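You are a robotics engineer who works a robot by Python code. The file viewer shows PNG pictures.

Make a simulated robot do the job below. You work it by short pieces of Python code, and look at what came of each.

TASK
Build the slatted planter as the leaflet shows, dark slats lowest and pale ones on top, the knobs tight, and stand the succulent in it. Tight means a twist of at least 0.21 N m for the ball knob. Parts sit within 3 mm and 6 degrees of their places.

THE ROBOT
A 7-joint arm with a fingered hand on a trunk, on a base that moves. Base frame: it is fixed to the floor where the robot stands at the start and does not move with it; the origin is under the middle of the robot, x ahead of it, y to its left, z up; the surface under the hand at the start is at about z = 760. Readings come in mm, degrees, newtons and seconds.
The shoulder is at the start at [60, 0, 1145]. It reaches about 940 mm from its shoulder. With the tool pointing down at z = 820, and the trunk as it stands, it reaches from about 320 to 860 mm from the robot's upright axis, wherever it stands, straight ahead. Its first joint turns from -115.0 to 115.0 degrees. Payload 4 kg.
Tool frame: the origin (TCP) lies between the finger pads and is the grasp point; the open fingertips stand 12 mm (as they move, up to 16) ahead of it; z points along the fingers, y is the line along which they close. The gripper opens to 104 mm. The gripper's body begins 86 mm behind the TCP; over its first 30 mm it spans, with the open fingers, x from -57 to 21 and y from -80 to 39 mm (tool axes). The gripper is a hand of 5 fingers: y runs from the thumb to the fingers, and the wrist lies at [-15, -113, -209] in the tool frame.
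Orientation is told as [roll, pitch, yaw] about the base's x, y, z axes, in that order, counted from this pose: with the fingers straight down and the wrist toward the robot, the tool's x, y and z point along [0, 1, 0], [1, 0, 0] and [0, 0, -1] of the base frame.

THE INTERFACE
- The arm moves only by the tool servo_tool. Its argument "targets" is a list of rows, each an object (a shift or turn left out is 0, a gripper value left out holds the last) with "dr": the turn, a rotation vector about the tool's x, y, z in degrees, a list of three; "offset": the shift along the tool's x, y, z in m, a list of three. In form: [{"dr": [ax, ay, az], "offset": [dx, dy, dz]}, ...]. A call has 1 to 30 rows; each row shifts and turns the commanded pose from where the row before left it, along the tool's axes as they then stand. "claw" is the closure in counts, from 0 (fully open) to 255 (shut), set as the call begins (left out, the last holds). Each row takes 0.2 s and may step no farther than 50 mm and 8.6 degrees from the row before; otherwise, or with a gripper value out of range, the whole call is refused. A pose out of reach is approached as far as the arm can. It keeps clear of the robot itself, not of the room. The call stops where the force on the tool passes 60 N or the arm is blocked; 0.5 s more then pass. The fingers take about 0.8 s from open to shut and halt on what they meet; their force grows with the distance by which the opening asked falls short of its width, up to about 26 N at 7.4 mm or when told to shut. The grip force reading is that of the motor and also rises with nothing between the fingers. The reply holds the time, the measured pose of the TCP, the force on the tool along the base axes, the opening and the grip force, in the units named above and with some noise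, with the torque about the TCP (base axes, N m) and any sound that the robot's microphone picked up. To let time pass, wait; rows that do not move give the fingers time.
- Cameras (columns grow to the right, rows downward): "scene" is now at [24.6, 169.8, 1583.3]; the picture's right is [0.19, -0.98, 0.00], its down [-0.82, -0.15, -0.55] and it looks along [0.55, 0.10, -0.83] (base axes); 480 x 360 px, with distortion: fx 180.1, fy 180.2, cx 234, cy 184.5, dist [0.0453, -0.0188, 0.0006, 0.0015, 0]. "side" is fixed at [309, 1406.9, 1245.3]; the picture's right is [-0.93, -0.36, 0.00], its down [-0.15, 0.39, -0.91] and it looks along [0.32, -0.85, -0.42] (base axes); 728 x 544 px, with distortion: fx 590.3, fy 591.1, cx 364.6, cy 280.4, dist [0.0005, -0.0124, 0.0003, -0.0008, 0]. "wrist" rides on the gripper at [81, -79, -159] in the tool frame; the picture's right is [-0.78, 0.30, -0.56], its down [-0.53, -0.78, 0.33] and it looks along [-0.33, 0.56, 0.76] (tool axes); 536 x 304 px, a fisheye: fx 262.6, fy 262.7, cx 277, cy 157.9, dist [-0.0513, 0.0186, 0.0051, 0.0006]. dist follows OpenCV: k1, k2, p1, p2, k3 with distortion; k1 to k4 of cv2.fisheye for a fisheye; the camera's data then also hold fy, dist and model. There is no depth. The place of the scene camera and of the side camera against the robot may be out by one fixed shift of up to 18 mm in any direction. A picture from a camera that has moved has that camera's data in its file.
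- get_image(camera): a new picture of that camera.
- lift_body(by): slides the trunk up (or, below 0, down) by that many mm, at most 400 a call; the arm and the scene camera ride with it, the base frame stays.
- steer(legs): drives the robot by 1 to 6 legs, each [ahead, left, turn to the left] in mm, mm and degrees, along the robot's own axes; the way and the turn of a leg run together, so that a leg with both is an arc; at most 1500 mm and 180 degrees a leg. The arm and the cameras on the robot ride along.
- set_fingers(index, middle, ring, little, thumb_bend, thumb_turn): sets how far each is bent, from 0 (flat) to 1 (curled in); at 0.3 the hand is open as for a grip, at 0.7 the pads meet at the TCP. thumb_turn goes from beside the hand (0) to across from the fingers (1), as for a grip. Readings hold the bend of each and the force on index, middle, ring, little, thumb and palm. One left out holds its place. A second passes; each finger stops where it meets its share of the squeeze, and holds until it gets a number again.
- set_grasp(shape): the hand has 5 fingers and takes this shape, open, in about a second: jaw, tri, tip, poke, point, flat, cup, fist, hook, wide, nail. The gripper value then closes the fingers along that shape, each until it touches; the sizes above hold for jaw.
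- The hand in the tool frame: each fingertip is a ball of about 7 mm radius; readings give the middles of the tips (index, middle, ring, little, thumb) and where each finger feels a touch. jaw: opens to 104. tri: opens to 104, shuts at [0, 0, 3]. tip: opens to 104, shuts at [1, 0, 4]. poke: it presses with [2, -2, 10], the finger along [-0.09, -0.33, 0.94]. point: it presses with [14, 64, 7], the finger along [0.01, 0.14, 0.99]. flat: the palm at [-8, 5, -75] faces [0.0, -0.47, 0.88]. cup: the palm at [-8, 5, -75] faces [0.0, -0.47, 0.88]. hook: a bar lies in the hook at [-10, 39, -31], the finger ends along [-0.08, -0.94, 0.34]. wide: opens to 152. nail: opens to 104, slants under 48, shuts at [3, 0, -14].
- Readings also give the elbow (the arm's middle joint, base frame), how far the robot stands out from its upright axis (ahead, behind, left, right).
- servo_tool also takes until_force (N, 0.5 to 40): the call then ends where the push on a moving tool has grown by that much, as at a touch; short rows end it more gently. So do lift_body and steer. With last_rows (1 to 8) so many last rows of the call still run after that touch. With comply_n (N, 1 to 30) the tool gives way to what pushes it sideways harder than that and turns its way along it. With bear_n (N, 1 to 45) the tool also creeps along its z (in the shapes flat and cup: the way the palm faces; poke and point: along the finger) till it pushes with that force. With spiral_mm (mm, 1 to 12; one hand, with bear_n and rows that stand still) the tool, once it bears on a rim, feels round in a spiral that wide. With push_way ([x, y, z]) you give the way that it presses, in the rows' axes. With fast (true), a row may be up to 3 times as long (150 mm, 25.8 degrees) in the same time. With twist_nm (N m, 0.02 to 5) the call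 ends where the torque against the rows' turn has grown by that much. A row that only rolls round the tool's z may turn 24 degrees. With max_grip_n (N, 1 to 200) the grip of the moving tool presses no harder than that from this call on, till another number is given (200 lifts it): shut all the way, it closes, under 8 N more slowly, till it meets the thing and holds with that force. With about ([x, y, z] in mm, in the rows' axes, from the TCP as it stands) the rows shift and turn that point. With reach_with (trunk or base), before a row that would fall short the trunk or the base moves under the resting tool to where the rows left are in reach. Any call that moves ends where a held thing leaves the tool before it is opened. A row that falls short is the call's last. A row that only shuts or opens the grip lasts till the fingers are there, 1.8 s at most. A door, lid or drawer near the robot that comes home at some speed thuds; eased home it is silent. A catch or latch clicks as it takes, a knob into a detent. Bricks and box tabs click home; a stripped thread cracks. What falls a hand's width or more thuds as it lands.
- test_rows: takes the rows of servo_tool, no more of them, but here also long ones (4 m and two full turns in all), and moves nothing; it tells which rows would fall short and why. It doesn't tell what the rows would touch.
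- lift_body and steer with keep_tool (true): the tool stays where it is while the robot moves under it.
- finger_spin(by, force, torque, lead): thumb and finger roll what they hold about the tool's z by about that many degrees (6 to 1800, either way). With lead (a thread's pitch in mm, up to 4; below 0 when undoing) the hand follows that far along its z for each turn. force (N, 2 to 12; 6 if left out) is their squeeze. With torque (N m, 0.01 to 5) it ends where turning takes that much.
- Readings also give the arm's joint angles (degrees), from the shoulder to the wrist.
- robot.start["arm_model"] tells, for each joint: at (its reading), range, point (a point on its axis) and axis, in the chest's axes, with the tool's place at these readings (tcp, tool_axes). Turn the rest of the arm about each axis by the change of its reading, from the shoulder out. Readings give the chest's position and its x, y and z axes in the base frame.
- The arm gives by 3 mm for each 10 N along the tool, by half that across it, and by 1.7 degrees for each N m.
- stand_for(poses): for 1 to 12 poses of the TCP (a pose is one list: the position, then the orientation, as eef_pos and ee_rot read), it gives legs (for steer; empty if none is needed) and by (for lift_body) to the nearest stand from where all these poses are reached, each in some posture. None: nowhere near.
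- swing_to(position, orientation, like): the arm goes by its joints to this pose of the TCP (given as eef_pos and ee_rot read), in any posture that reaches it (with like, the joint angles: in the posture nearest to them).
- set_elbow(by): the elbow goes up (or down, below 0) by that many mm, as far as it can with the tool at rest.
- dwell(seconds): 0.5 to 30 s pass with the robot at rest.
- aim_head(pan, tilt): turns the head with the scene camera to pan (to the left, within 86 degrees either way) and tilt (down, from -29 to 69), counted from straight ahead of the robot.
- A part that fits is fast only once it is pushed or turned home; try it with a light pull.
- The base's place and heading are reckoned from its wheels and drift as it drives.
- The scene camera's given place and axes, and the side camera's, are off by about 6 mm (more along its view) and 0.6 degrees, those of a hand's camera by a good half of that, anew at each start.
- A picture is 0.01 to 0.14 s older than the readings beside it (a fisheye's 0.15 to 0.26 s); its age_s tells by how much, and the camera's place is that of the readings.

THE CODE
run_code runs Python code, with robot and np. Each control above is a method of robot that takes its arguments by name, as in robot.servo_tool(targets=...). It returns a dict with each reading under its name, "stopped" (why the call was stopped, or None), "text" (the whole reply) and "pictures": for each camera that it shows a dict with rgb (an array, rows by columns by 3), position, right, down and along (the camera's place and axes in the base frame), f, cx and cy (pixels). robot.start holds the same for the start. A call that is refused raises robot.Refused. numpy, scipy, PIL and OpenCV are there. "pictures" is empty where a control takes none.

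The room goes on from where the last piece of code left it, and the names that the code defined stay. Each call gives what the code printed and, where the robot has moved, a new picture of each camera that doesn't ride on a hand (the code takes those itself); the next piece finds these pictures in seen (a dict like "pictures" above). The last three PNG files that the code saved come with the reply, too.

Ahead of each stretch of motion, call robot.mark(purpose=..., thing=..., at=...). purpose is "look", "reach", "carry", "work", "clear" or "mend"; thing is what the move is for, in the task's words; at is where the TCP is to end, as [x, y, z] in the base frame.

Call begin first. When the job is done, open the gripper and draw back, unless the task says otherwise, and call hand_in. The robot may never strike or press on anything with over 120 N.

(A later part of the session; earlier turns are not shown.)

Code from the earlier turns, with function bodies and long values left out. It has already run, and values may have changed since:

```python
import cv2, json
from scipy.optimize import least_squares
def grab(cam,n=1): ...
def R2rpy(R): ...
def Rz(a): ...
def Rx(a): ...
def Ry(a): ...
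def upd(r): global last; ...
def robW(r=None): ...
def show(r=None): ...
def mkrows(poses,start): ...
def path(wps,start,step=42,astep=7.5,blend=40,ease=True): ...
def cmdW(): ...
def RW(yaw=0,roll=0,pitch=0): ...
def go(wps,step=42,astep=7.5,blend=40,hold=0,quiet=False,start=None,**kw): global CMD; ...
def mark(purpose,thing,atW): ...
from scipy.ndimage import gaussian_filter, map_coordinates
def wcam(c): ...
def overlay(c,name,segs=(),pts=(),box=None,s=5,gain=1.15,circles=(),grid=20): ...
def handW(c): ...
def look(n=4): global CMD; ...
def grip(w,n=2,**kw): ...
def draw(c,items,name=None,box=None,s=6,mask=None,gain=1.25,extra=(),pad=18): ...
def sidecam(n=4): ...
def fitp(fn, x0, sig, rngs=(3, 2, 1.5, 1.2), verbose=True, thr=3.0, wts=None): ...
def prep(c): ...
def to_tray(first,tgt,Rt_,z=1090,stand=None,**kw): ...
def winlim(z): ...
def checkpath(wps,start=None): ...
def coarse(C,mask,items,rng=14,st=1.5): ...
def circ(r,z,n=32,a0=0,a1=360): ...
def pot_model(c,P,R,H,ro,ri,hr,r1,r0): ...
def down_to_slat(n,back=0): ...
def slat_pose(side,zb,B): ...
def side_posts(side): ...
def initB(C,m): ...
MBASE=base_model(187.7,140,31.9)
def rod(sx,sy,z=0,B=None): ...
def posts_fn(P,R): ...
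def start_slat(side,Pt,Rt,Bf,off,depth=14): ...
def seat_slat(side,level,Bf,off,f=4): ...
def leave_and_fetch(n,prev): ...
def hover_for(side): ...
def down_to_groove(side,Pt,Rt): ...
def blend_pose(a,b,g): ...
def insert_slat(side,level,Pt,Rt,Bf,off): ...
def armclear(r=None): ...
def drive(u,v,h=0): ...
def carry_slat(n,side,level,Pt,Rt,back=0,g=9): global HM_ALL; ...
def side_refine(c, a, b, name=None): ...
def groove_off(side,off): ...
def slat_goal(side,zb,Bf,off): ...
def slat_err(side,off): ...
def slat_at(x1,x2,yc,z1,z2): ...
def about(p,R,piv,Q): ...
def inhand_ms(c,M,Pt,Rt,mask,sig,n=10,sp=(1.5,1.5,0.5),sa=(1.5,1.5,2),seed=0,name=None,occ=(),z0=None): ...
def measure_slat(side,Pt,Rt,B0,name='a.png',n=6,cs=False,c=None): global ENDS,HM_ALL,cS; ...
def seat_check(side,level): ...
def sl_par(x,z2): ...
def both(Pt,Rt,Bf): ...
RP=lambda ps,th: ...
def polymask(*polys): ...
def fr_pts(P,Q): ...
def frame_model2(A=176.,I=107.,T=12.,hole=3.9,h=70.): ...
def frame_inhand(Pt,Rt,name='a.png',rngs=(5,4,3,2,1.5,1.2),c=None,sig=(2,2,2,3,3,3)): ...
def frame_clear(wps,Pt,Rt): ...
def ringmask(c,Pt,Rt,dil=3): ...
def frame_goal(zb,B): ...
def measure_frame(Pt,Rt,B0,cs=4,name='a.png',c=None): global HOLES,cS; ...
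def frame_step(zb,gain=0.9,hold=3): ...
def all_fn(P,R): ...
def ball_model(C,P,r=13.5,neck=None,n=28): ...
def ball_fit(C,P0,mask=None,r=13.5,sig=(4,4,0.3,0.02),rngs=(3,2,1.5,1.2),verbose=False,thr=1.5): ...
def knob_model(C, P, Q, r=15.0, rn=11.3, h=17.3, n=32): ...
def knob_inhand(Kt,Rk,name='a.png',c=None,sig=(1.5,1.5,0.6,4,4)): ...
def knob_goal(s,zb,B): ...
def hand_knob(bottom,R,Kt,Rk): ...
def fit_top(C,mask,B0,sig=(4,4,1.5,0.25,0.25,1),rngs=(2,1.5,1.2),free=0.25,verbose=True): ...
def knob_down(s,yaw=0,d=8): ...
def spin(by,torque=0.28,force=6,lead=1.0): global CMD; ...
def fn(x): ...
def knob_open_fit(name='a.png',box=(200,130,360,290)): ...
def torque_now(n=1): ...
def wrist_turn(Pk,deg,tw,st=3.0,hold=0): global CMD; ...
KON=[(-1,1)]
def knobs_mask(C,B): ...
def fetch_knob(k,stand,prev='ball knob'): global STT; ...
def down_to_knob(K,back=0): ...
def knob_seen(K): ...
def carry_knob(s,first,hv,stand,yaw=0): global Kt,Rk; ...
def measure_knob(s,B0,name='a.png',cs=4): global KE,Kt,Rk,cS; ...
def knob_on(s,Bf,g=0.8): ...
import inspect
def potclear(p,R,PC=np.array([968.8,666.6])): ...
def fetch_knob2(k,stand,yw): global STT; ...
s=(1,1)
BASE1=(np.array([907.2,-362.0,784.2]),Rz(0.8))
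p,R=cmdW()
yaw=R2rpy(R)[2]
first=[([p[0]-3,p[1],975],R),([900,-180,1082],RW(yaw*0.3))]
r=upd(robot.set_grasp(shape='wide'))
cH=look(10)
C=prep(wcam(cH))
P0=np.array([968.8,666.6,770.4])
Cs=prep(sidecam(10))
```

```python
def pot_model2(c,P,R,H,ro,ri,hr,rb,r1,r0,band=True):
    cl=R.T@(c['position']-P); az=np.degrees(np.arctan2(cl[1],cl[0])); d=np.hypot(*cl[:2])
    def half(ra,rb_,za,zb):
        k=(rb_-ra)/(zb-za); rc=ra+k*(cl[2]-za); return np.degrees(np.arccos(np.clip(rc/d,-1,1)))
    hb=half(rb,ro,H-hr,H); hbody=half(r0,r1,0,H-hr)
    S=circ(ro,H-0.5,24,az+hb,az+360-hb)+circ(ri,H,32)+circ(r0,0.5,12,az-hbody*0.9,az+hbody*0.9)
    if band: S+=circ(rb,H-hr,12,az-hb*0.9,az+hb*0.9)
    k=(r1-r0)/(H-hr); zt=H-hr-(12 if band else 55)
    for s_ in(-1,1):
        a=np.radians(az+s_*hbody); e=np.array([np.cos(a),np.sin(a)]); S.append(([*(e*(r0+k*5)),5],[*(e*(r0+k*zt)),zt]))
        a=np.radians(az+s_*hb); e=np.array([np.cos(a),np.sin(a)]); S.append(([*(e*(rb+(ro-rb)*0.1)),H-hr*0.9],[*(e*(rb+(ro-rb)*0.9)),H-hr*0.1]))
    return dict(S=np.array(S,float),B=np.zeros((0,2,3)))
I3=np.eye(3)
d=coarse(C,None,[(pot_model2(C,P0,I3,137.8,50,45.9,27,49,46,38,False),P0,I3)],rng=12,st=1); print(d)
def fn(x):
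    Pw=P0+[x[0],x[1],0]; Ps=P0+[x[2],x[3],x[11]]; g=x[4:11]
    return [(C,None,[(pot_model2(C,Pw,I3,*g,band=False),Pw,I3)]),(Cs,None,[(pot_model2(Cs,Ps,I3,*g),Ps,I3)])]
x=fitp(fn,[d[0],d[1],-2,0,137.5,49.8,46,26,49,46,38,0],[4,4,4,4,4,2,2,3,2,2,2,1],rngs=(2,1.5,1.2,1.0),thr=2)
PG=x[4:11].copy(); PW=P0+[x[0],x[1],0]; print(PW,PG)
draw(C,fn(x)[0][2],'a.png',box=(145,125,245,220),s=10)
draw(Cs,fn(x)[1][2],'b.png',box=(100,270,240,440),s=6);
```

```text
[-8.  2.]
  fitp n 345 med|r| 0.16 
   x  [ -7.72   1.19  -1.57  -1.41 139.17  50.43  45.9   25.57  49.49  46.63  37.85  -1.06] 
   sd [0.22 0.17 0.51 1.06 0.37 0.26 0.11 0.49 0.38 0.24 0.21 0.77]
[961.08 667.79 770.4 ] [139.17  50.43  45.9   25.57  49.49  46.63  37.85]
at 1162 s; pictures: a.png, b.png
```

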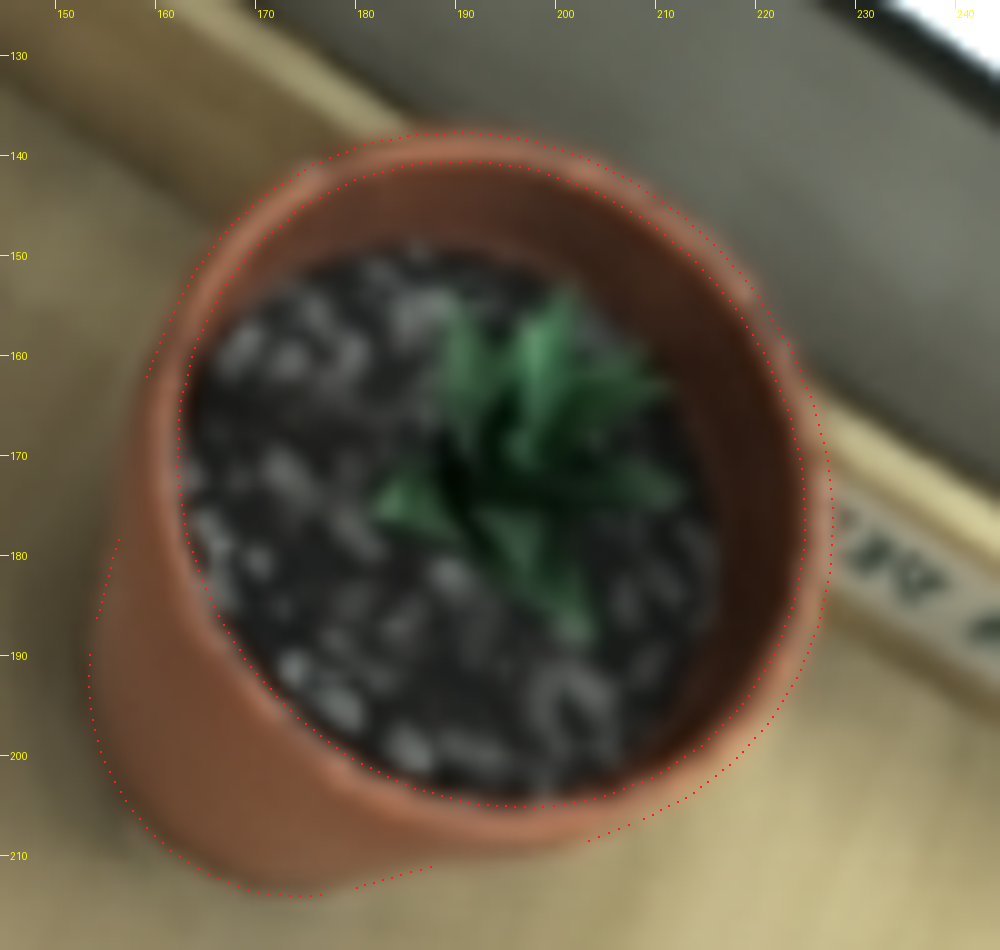

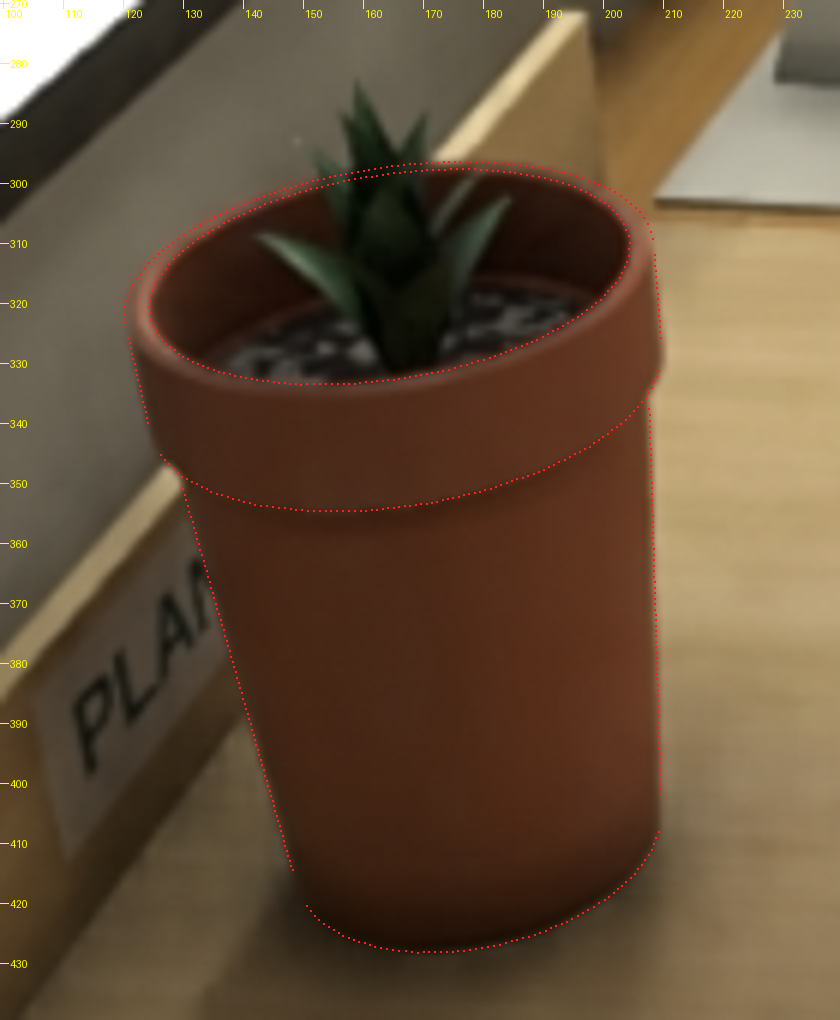

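```python
R=RW(0); PT=np.array([-1.5,-0.5,0]); G=PW+[0,0,PG[0]-4.5]-R@PT; print(G)
mark('reach','succulent',G)
wps=[(G+[-24,-5,72],R),(G+[0,0,22],R)]
r=go(wps,step=32,blend=22,hold=2,claw=57); print(r['fingertips'],r['bend']); armclear()
cH=look(10); C=prep(wcam(cH))
draw(C,[(pot_model2(C,PW,I3,*PG,band=False),PW,I3)],'a.png',box=(170,80,400,304),s=5);
```

```text
[961.58 669.29 905.07]
t 1165.0 W [960.2  667.03 926.4 ] [-0.3   0.1   0.26] F [ 0.18 -0.76 -0.1 ] T [-0.   -0.01  0.01] w 116.0 g 0.1 ff [0.0, 0.0, 0.1, 0.0, 0.0, 0.0] STOP None
    ['mean force: [0.13, -0.1, 0.15]', "joints allow a turn about the tool's z of: [70.0, -90.0]", 'stops so far: 1']
[[6.0, 64.3, -0.3], [-10.6, 65.2, 0.3], [-26.8, 67.5, -3.2], [-43.2, 64.2, -24.0], [-0.4, -67.3, -2.1]] [0.27, 0.26, 0.26, 0.21, 0.12, 0.97]
  elbow [ 547.41  619.64 1317.2 ] forearm axis to leaflets 315 317 joints [-30.1, 60.7, -22.9, 64.1, 13.6, 22.8, 13.5]
at 1165 s; pictures: scene, side, a.png
```

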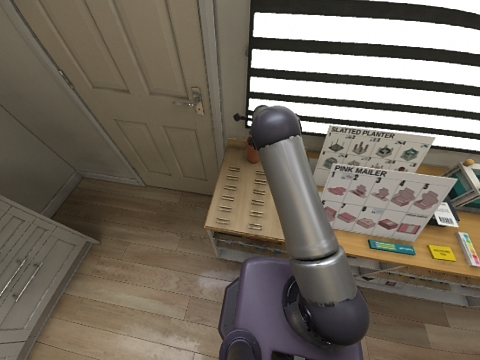

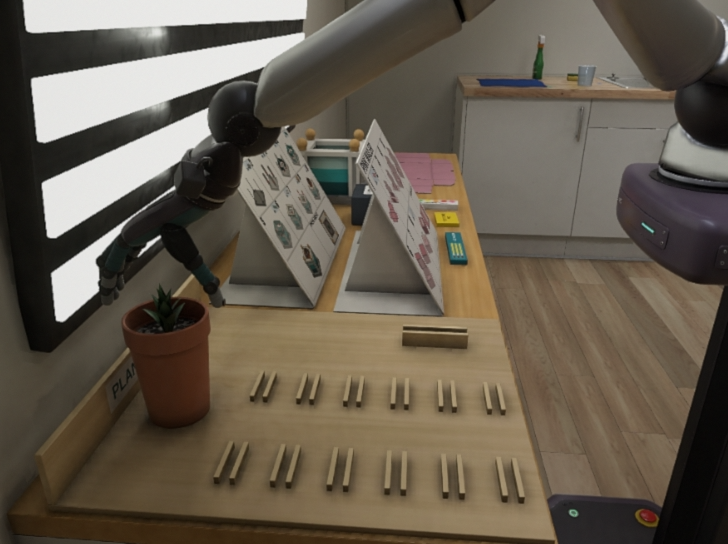

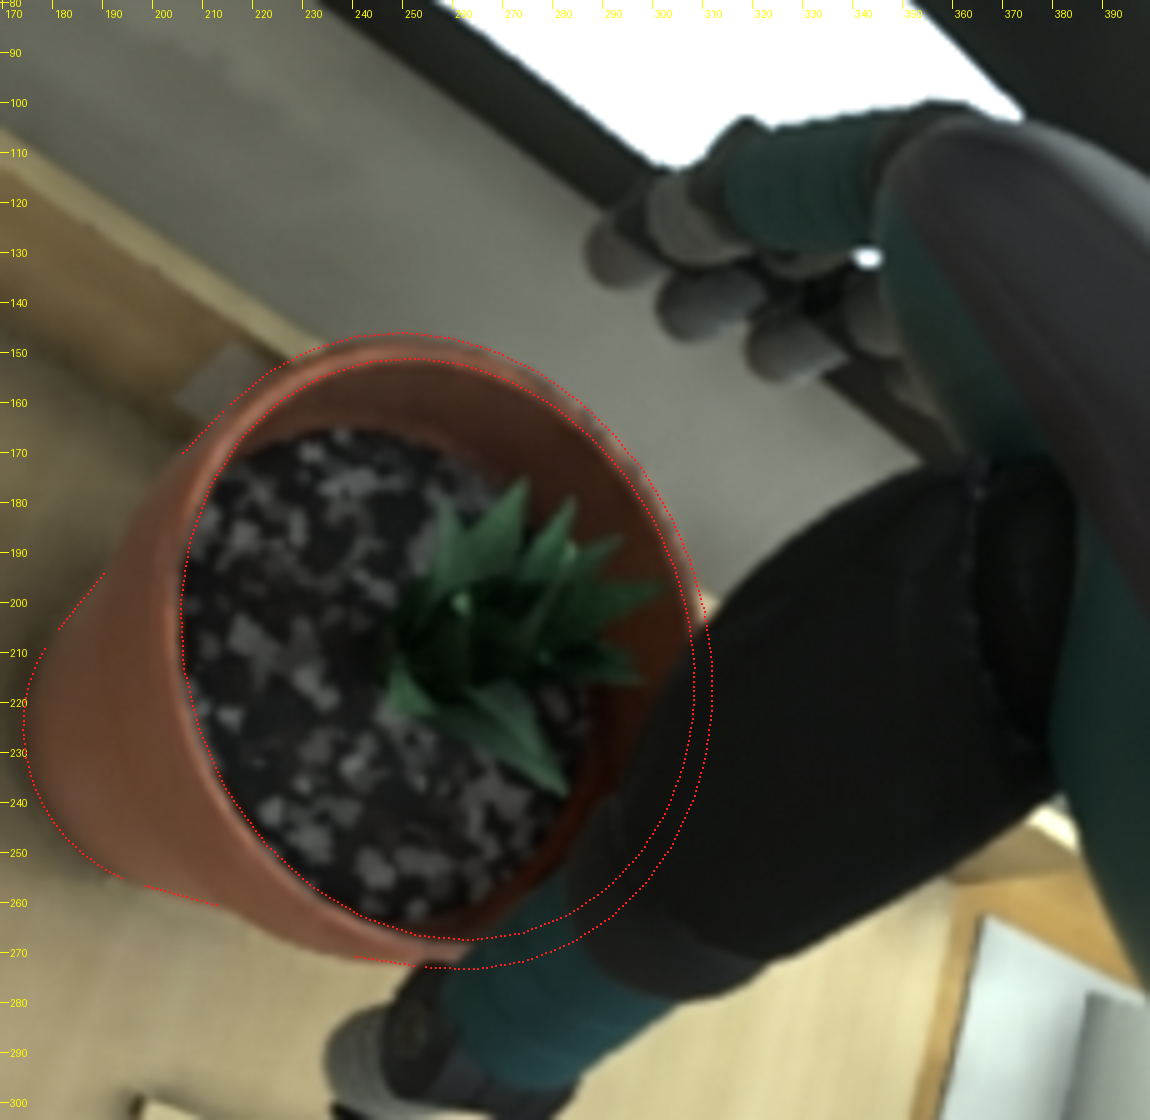

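```python
def pm_(pts):
    m=np.zeros((304,536),np.uint8); cv2.fillPoly(m,[np.array(pts,np.int32)],1); return m>0
HMP=pm_([(228,304),(230,280),(250,267),(258,260),(279,243),(296,210),(312,194),(330,178),(356,166),(316,160),(283,138),(284,120),(310,95),(536,60),(536,304)])
def fnp(x):
    P=PW+x[:3]; g=PG.copy(); g[0]+=x[3]; g[1]+=x[4]; g[2]+=x[5]
    return [(C,HMP,[(pot_model2(C,P,I3,*g,band=False),P,I3)])]
x=fitp(fnp,np.zeros(6),[3,3,1.0,0.7,0.3,0.3],rngs=(2,1.5,1.2),thr=2)
PW2=PW+x[:3]; p,Rm=handW(cH); top=PW2+[0,0,PG[0]+x[3]]; print('rim centre',top,'in tool',Rm.T@(top-p))
draw(C,fnp(x)[0][2],'a.png',box=(170,80,400,304),s=5,mask=HMP);
PG2=PG.copy(); PG2[:3]+=x[3:]
```

```text
fitp n 193 med|r| 0.13 
   x  [-0.47  0.2  -0.09 -0.01 -0.16  0.02] 
   sd [0.24 0.24 0.69 0.58 0.18 0.14]
rim centre [960.61 667.99 909.47] in tool [ 0.58 -1.03 16.93]
at 1165 s; pictures: a.png
```

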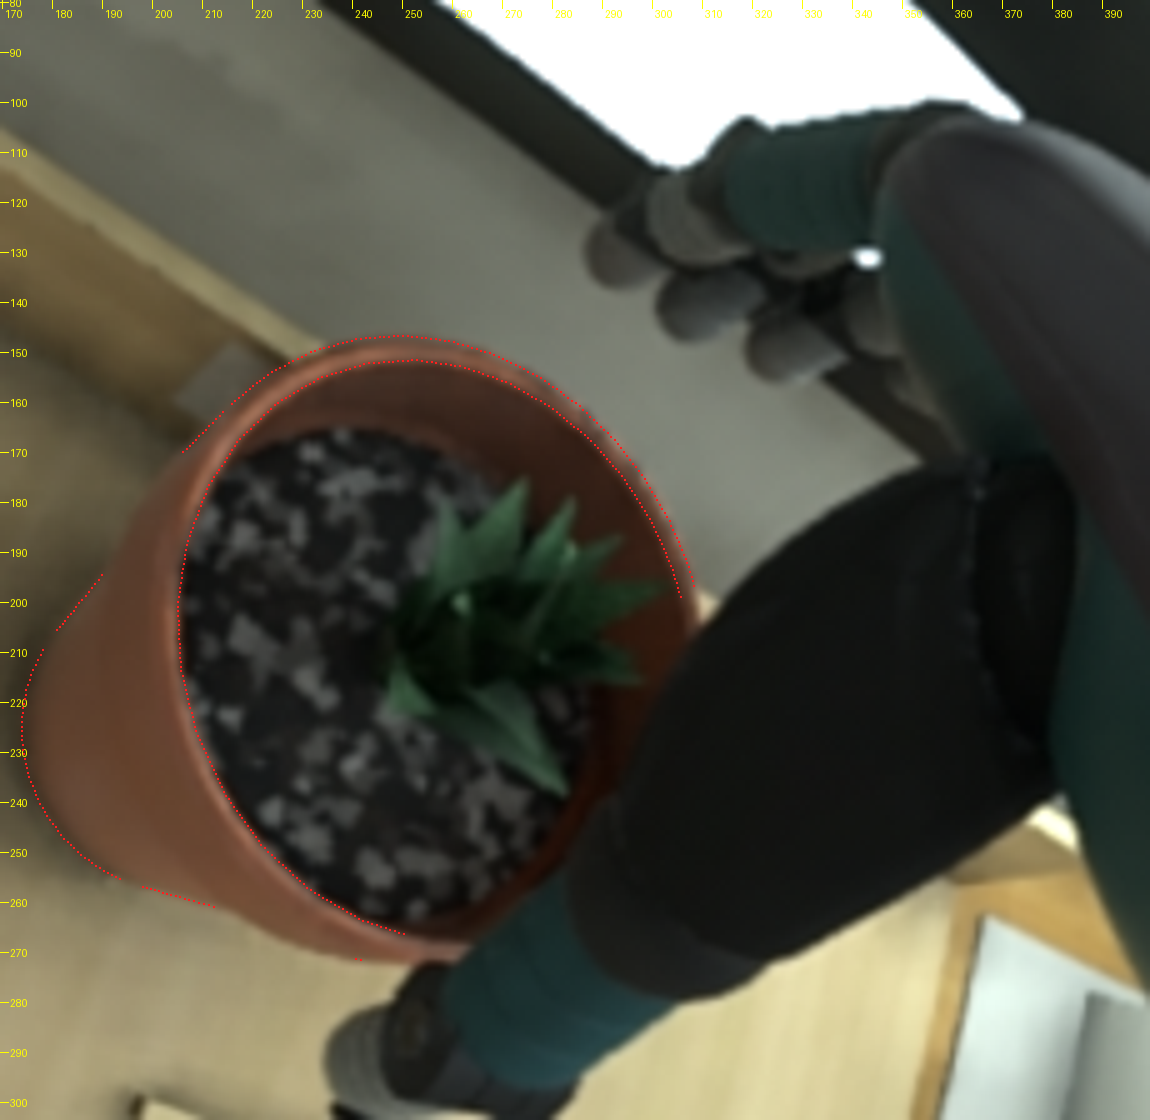

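```python
R=RW(0); G=top-R@np.array([-1.5,-1.0,-5.0]); print(G); mark('reach','succulent',G)
r=go([(G,R)],step=12,hold=1); assert not r['stopped']
r=upd(robot.servo_tool(targets=[{'offset':[0,0,0]}]*2,claw=102,max_grip_n=24)); show(r); print(r['fingertips'],r['bend'])
cH=look(10); C=prep(wcam(cH))
draw(C,[(pot_model2(C,PW2,I3,*PG2,band=False),PW2,I3)],'a.png',box=(170,80,400,304),s=5);
```

```text
[961.61 669.49 904.47]
t 1166.0 W [960.1  669.09 905.  ] [ 0.1   0.1  -0.24] F [ 0.4  -0.09  0.7 ] T [ 0.03 -0.01  0.01] w 116.0 g 0.2 ff [0.0, 0.1, 0.1, 0.1, 0.0, 0.1] STOP None
    ["joints allow a turn about the tool's z of: [70.0, -90.0]", 'stops so far: 1']
t 1167.4 W [961.16 669.68 906.4 ] [ 0.3   0.   -0.34] F [1.92 0.51 2.  ] T [ 0.08 -0.24 -0.01] w 96.6 g 20.2 ff [14.8, 3.4, 0.8, 0.1, 16.4, 0.0] STOP None
    ['mean force: [-0.72, -0.37, 1.6]', 'touch: [[5.9, 48.8, -0.4], [-10.0, 48.4, 3.8], [-24.4, 45.7, 0.6], -, [-1.5, -49.4, 0.5]]', "joints allow a turn about the tool's z of: [70.0, -90.0]", 'stops so far: 1']
[[6.3, 55.3, 4.1], [-10.5, 54.2, 3.7], [-28.0, 50.4, 1.2], [-43.3, 48.2, -15.0], [-0.7, -54.9, 2.9]] [0.32, 0.34, 0.38, 0.38, 0.32, 0.98]
at 1167 s; pictures: scene, side, a.png
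```

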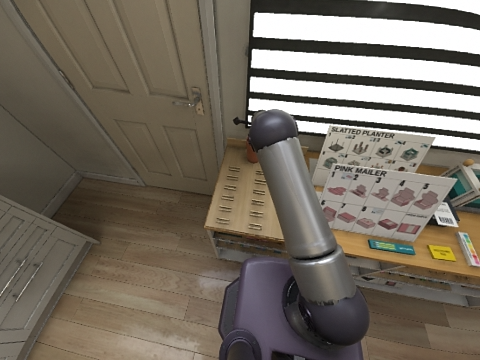

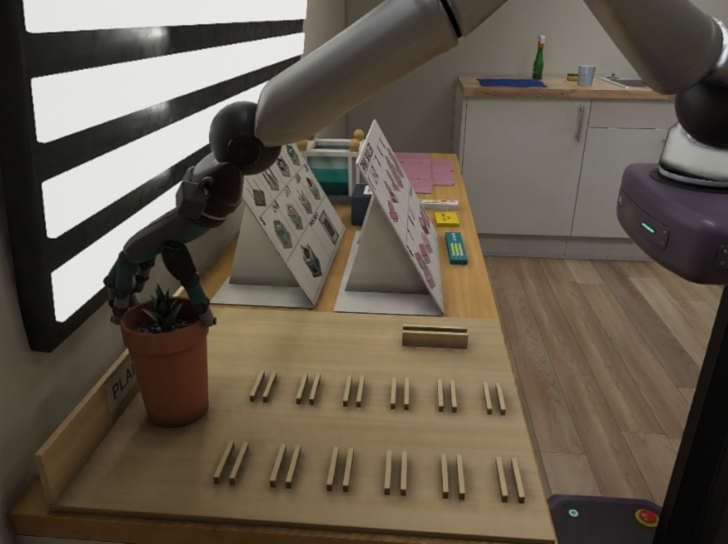

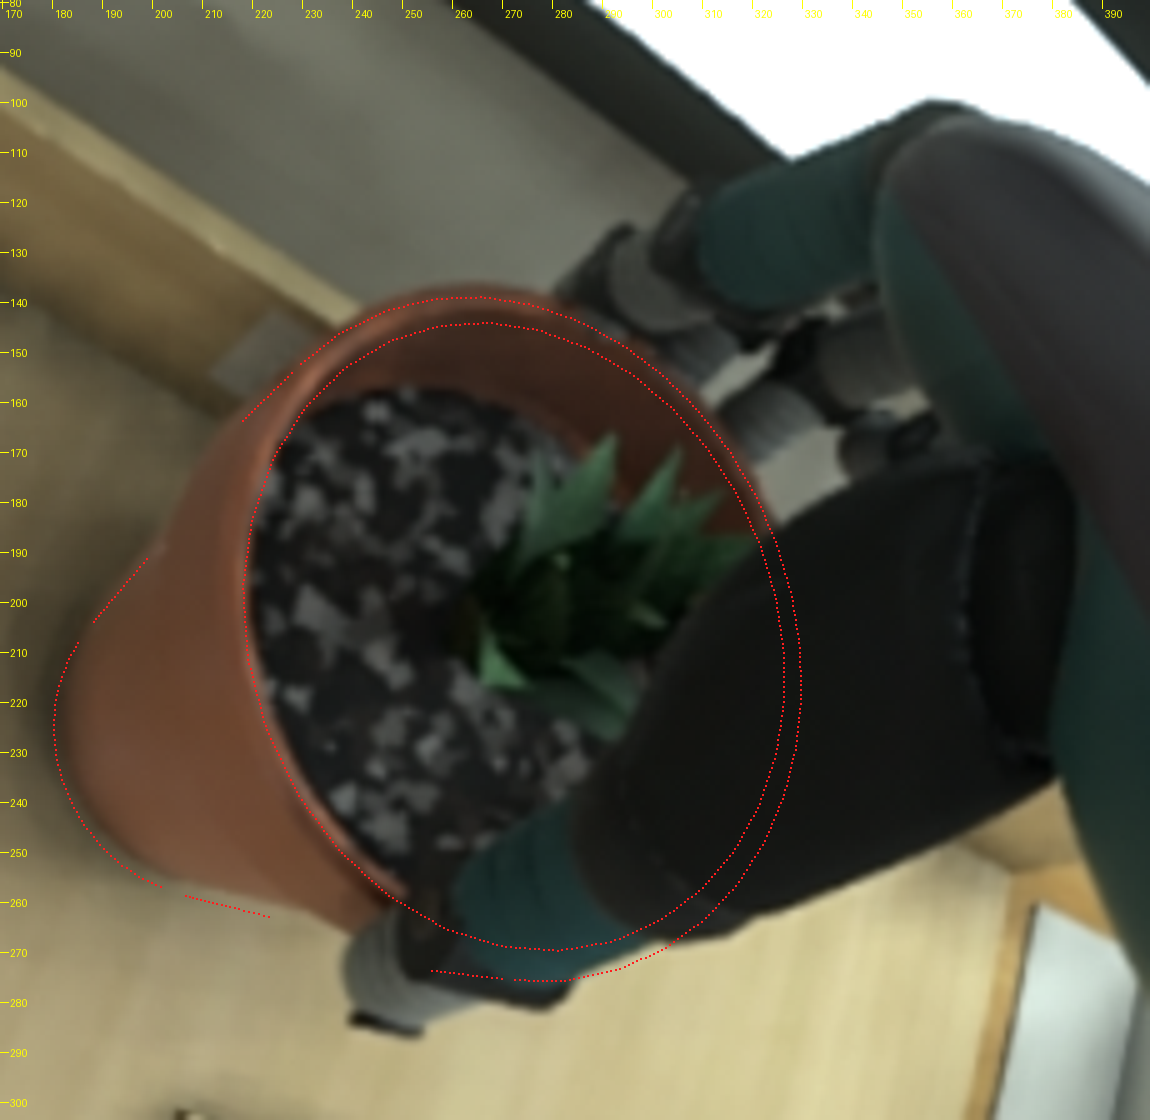

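```python
HMP2=pm_([(234,304),(234,266),(246,257),(258,245),(280,234),(296,208),(312,190),(322,181),(309,166),(305,156),(277,142),(277,130),(300,100),(536,60),(536,304)])
def pot_inhand(c,T,Rq,name='a.png',sig=(3,3,2,2,2),mask=None,rngs=(2.5,2,1.5,1.2)):
    # T: rim centre in tool, Rq: pot axes in tool
    C=prep(wcam(c)); p,R=handW(c); mask=HMP2 if mask is None else mask
    def pose(x):
        T_=T+x[:3]; Rq_=Rx(x[3])@Ry(x[4])@Rq; return T_,Rq_
    def fn(x):
        T_,Rq_=pose(x); Q=R@Rq_; P=p+R@T_-Q@[0,0,PG2[0]]
        return [(C,mask,[(pot_model2(C,P,Q,*PG2,band=False),P,Q)])]
    x=fitp(fn,np.zeros(5),sig,rngs=rngs,thr=2,verbose=False); T_,Rq_=pose(x); ax=R@Rq_@[0,0,1]
    print('rim in tool',T_,'tilt in W deg',np.degrees(ax[:2]),'bottom W',p+R@T_-ax*PG2[0])
    if name: draw(C,fn(x)[0][2],name,box=(150,80,400,304),s=5,mask=mask)
    return T_,Rq_
p,Rm=handW(cH); PTt,PRq=pot_inhand(cH,Rm.T@(top+[2,0,0]-p),Rm.T); print(p)
```

```text
rim in tool [-1.3   1.03 -3.26] tilt in W deg [-0.32 -0.26] bottom W [963.53 669.08 770.74]
[961.74 669.77 906.65]
at 1167 s; pictures: a.png
```

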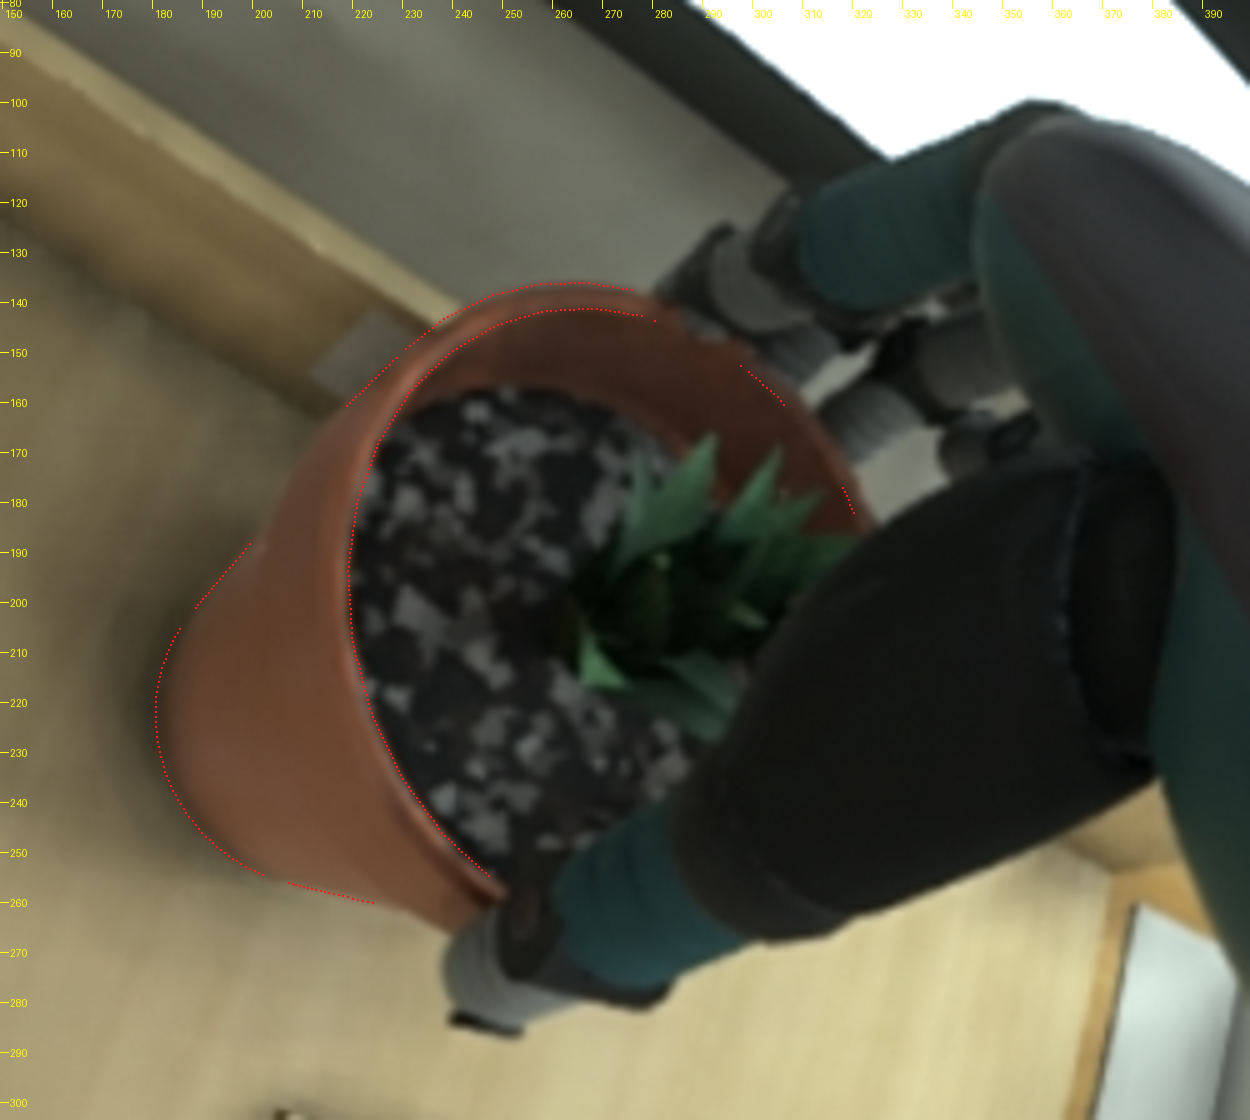

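```python
p,R=cmdW(); GOAL=BASE1[0]+[0,0,PG2[0]]-RW(0)@PTt; mark('carry','succulent',GOAL)
r=go([(p+[-2,0,18],RW(0))],step=6,hold=3); print(r['fingertips'])
cH=look(10); PTt,PRq=pot_inhand(cH,PTt,PRq)
```

```text
t 1169.5 W [958.65 670.46 922.3 ] [-0.4   0.2   0.36] F [-0.85 -0.14 -4.2 ] T [ 0.04 -0.01  0.03] w 95.3 g 14.7 ff [12.2, 2.8, 0.9, 0.0, 15.1, 0.1] STOP None
    ['mean force: [0.01, 0.05, -3.87]', 'touch: [[5.2, 48.4, 0.7], [-9.8, 47.5, 3.6], [-24.2, 43.7, 0.7], -, [-1.4, -51.1, 0.5]]', "joints allow a turn about the tool's z of: [70.0, -90.0]", 'stops so far: 1']
[[6.1, 54.6, 3.5], [-11.2, 52.0, 4.1], [-26.8, 48.1, 1.0], [-43.3, 48.2, -15.0], [-0.7, -54.9, 2.9]]
rim in tool [-1.29 -0.4  -2.33] tilt in W deg [1.17 1.96] bottom W [956.14 664.13 786.27]
at 1170 s; pictures: scene, side, a.png
```

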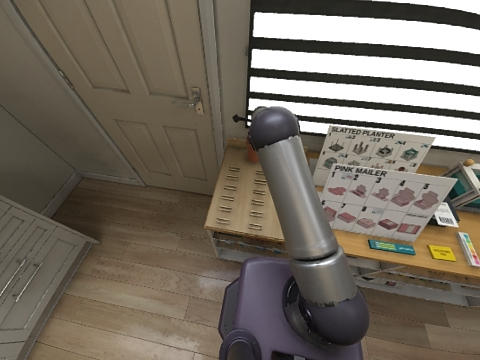

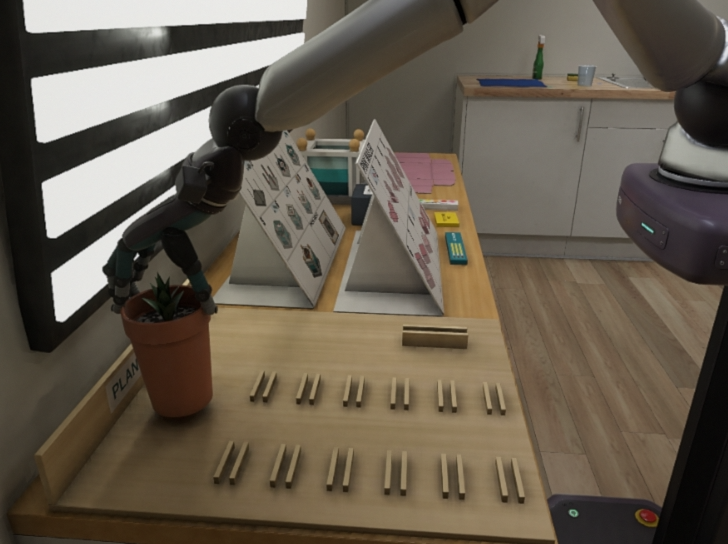

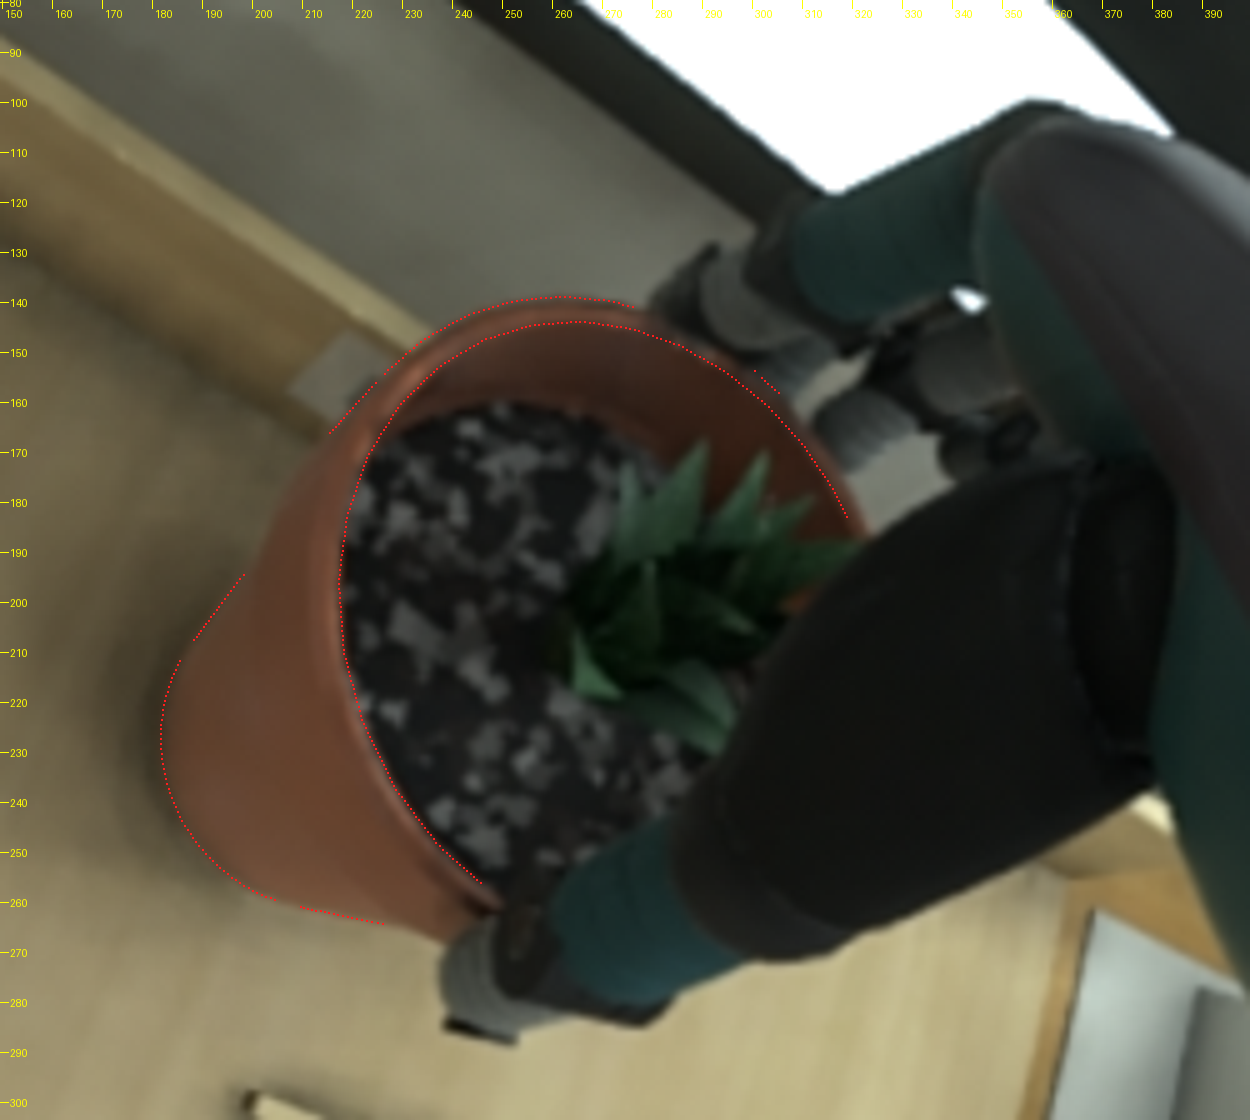

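```python
r=upd(robot.servo_tool(targets=[{'offset':[0,0,0]}]*2,claw=110)); show(r); print(r['fingertips'])
cH=look(10); PTt,PRq=pot_inhand(cH,PTt,PRq)
p,R=cmdW(); rob=robW(); stand=(215,-230); hv=np.array([880,-385])
end=np.array([rob[0]+hv[0]-stand[0],rob[1]+hv[1]-stand[1],1200]); print(end)
wps=[(p+[-14,0,45],RW(0)),(np.array([900,640,1120.]),RW(0)),(np.array([end[0],560,1200]),RW(0)),(end,RW(0))]
ps=path(wps,cmdW(),40,7,50)
print([ (q[0].round(0).tolist(), round(winlim(q[0][2]+32)-7-q[0][0]-73)) for q in ps])
print(robot.test_rows(targets=mkrows(ps,cmdW()))['text'])
```

```text
t 1170.3 W [958.74 670.42 922.3 ] [-0.4   0.3   0.26] F [ 0.05 -0.58 -3.5 ] T [ 0.03 -0.   -0.01] w 96.1 g 23.5 ff [16.9, 5.2, 1.7, 0.0, 23.7, 0.0] STOP None
    ['mean force: [0.01, 0.04, -3.86]', 'touch: [[5.2, 47.6, 1.8], [-10.3, 47.8, 4.1], [-24.8, 43.8, 1.0], -, [-1.0, -49.2, -0.2]]', "joints allow a turn about the tool's z of: [70.0, -90.0]", 'stops so far: 1']
[[6.1, 54.6, 3.5], [-11.2, 52.0, 4.1], [-28.4, 47.8, 0.6], [-43.3, 48.2, -15.0], [-0.7, -54.9, 2.9]]
rim in tool [-1.48 -0.01 -1.75] tilt in W deg [1.08 1.67] bottom W [956.83 664.62 785.66]
[ 888.57  308.65 1200.  ]
[([954.0, 670.0, 941.0], 29), ([943.0, 668.0, 978.0], 35), ([932.0, 661.0, 1014.0], 41), ([921.0, 654.0, 1050.0], 47), ([910.0, 646.0, 1085.0], 53), ([902.0, 633.0, 1118.0], 57), ([896.0, 612.0, 1148.0], 58), ([892.0, 585.0, 1174.0], 59), ([890.0, 554.0, 1192.0], 59), ([889.0, 519.0, 1200.0], 59), ([889.0, 481.0, 1200.0], 59), ([889.0, 443.0, 1200.0], 59), ([889.0, 404.0, 1200.0], 59), ([889.0, 366.0, 1200.0], 59), ([889.0, 328.0, 1200.0], 59), ([889.0, 309.0, 1200.0], 59)]
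every row is in reach
fingertips at the last pose, as now bent (base frame): [[736.0, 685.0, 1194.0], [743.0, 669.0, 1194.0], [746.0, 652.0, 1198.0], [753.0, 639.0, 1213.0], [641.0, 632.0, 1194.0]]
at 1170 s; pictures: scene, side, a.png
```

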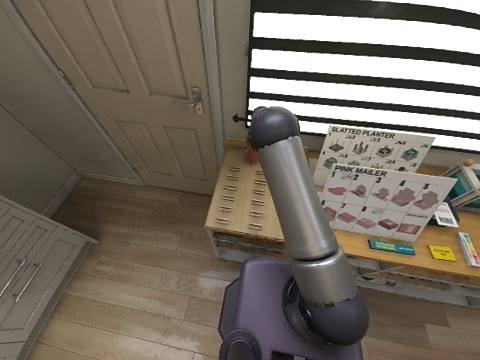

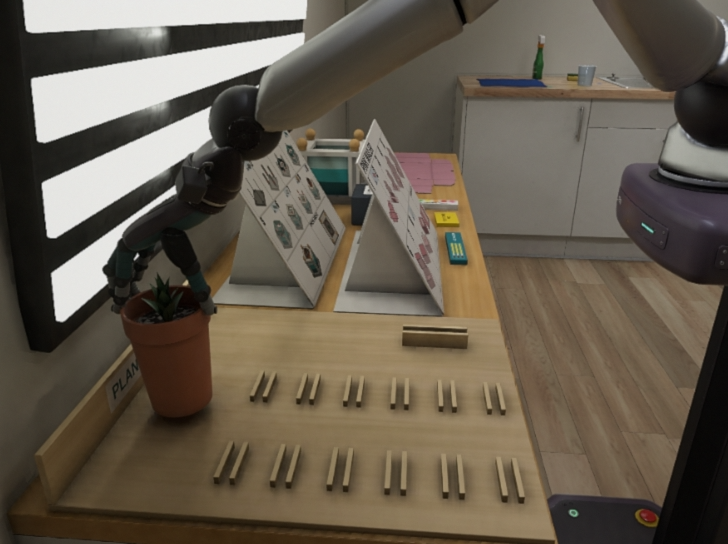

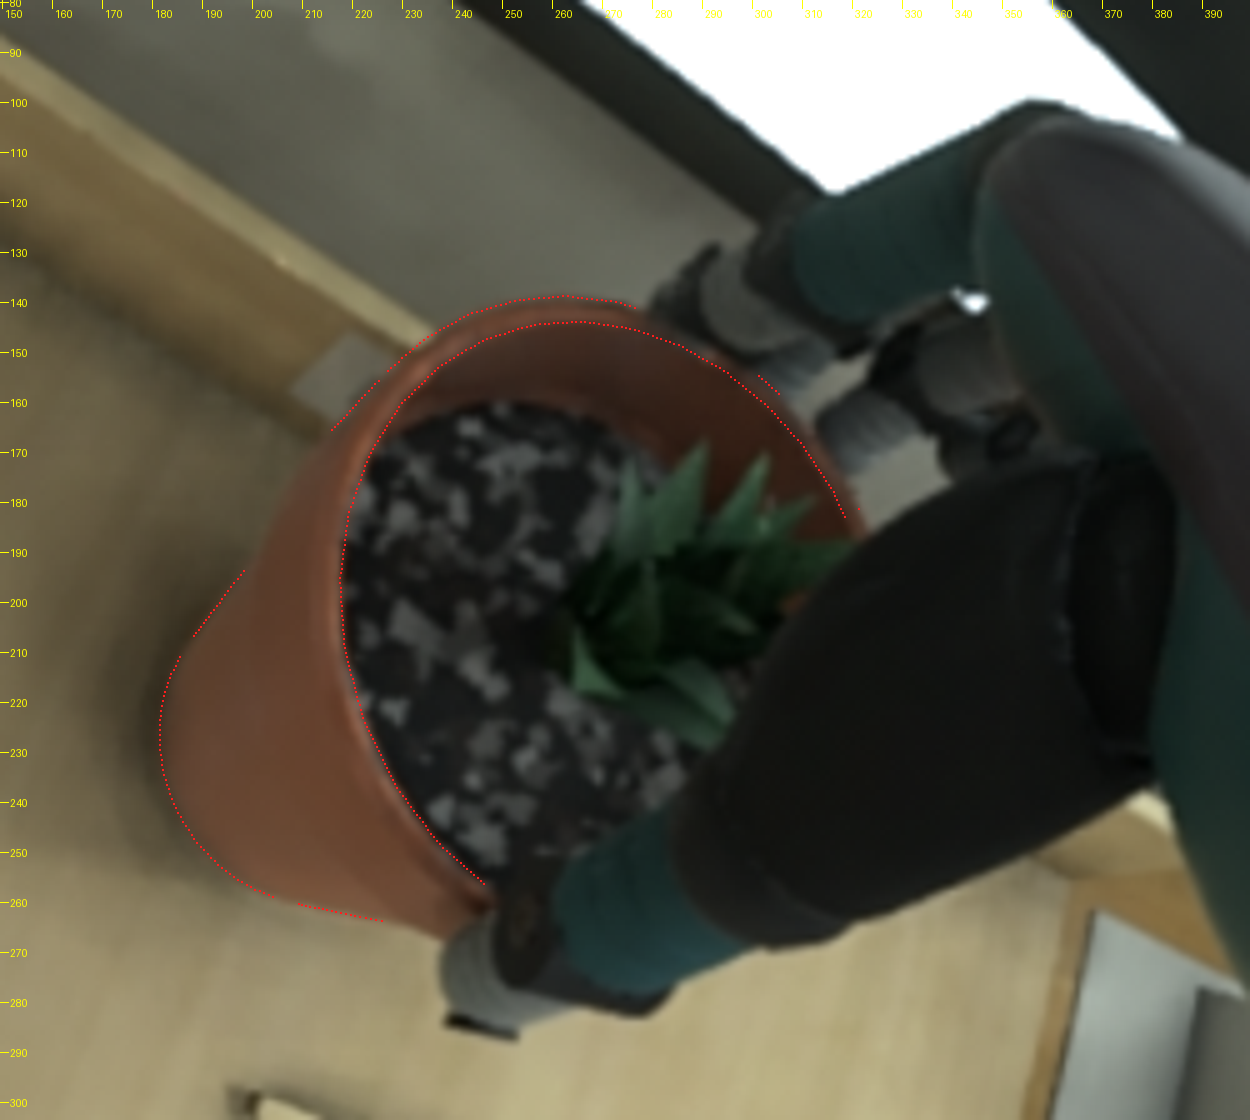

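```python
def shift_px(a,b,box=(224,165,258,245)):
    A=cv2.cvtColor(a['rgb'].astype(np.float32),cv2.COLOR_RGB2GRAY); B=cv2.cvtColor(b['rgb'].astype(np.float32),cv2.COLOR_RGB2GRAY)
    yy,xx=np.mgrid[box[1]:box[3],box[0]:box[2]]; T=A[yy,xx]; T=(T-T.mean())/T.std()
    def f(d):
        V=map_coordinates(B,[yy+d[1],xx+d[0]],order=3); return ((V-V.mean())/V.std()-T).ravel()
    return least_squares(f,[0.1,0.1],diff_step=None,x_scale=1,jac=lambda d:np.c_[(f(d+[.05,0])-f(d-[.05,0]))/.1,(f(d+[0,.05])-f(d-[0,.05]))/.1]).x
cRef=cH
r=upd(robot.dwell(seconds=2)); show(r)
c2=grab('wrist',10); print('shift px',shift_px(cRef,c2))
```

```text
t 1172.3 W [958.74 670.42 922.3 ] [-0.4   0.3   0.26] F [-0.    0.22 -4.8 ] T [0.01 0.   0.01] w 96.1 g 23.7 ff [16.9, 5.3, 1.7, 0.1, 23.6, 0.0] STOP None
    ['mean force: [0.15, 0.04, -4.13]', 'touch: [[5.1, 48.1, 2.1], [-10.2, 48.0, 3.7], [-25.1, 43.6, 1.1], -, [-1.5, -49.0, 0.2]]', 'stops so far: 1']
shift px [0.18 0.15]
at 1172 s; pictures: scene, side
```

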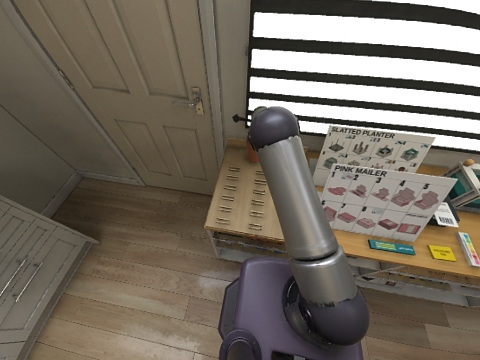

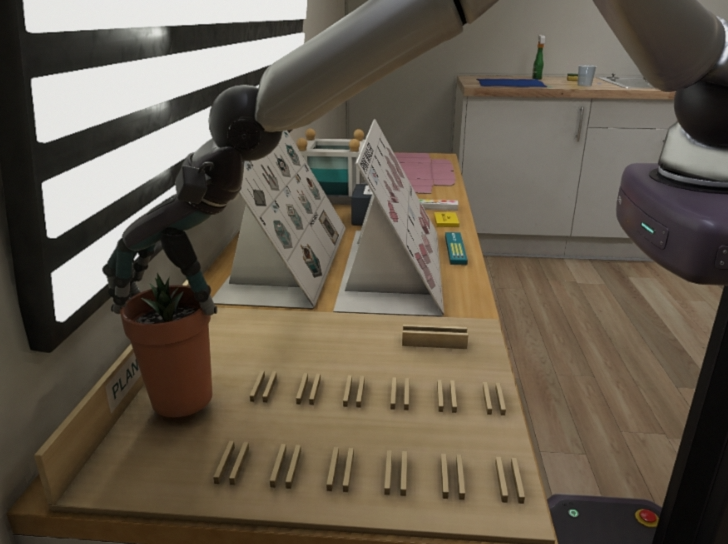

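```python
p,R=cmdW(); rob=robW(); stand=(218,-190); hv=np.array([892,-362])
end=np.array([rob[0]+hv[0]-stand[0],rob[1]+hv[1]-stand[1],1200]); print(end)
mark('carry','succulent',GOAL)
wps=[(p+[-14,0,45],RW(0)),(np.array([905,640,1120.]),RW(0)),(np.array([end[0],560,1200]),RW(0)),(end,RW(0))]
r=go(wps,step=34,blend=50); assert not r['stopped']
c2=grab('wrist',6); sh=shift_px(cRef,c2); print('shift px',sh)
assert r['width']>93 and sh[0]>-1.0
r=drive(*stand); armclear()
cH=look(10); print('shift px',shift_px(cRef,cH)); PTt,PRq=pot_inhand(cH,PTt,PRq,name=None)
C=prep(wcam(cH))
draw(C,[(MBASE,*BASE1)]+all_fn(*BASE1),'a.png',box=(60,100,340,304),s=4);
```

```text
[ 897.57  291.65 1200.  ]
t 1176.6 W [ 894.99  289.22 1196.3 ] [ 0.2   0.   -0.04] F [-0.72  0.13 -4.4 ] T [ 0.04 -0.03  0.  ] w 96.1 g 24.1 ff [15.8, 5.4, 1.9, 0.1, 22.2, 0.0] STOP None
    ['touch: [[4.3, 47.6, 2.2], [-10.2, 48.2, 4.2], [-24.6, 44.0, 1.5], -, [-1.9, -49.2, 1.1]]', "joints allow a turn about the tool's z of: [110.0, -60.0]", 'stops so far: 1']
shift px [0.28 0.72]
leg [  -5.9 -653.7   -0.1] rob [ 219.12 -182.58    0.26]
t 1180.3 W [ 889.89 -354.69 1197.1 ] [ 0.2  -0.3   0.06] F [-0.09 -0.18 -4.3 ] T [ 0.    0.   -0.04] w 96.1 g 23.7 ff [14.9, 6.1, 2.0, 0.1, 21.7, 0.0] STOP None
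    ['touch: [[4.9, 48.6, 1.7], [-10.4, 47.8, 3.5], [-24.9, 44.7, 0.9], -, [-0.8, -49.4, 1.7]]', 'stops so far: 1']
  elbow [ 463.31 -213.63 1439.  ] forearm axis to leaflets 466 488 joints [10.0, 32.6, -19.2, 64.1, 30.7, 52.5, -34.7]
shift px [0.61 0.69]
rim in tool [-2.15  0.35 -0.6 ] tilt in W deg [0.73 1.79] bottom W [ 890.3  -361.32 1058.8 ]
at 1181 s; pictures: scene, side, a.png
```

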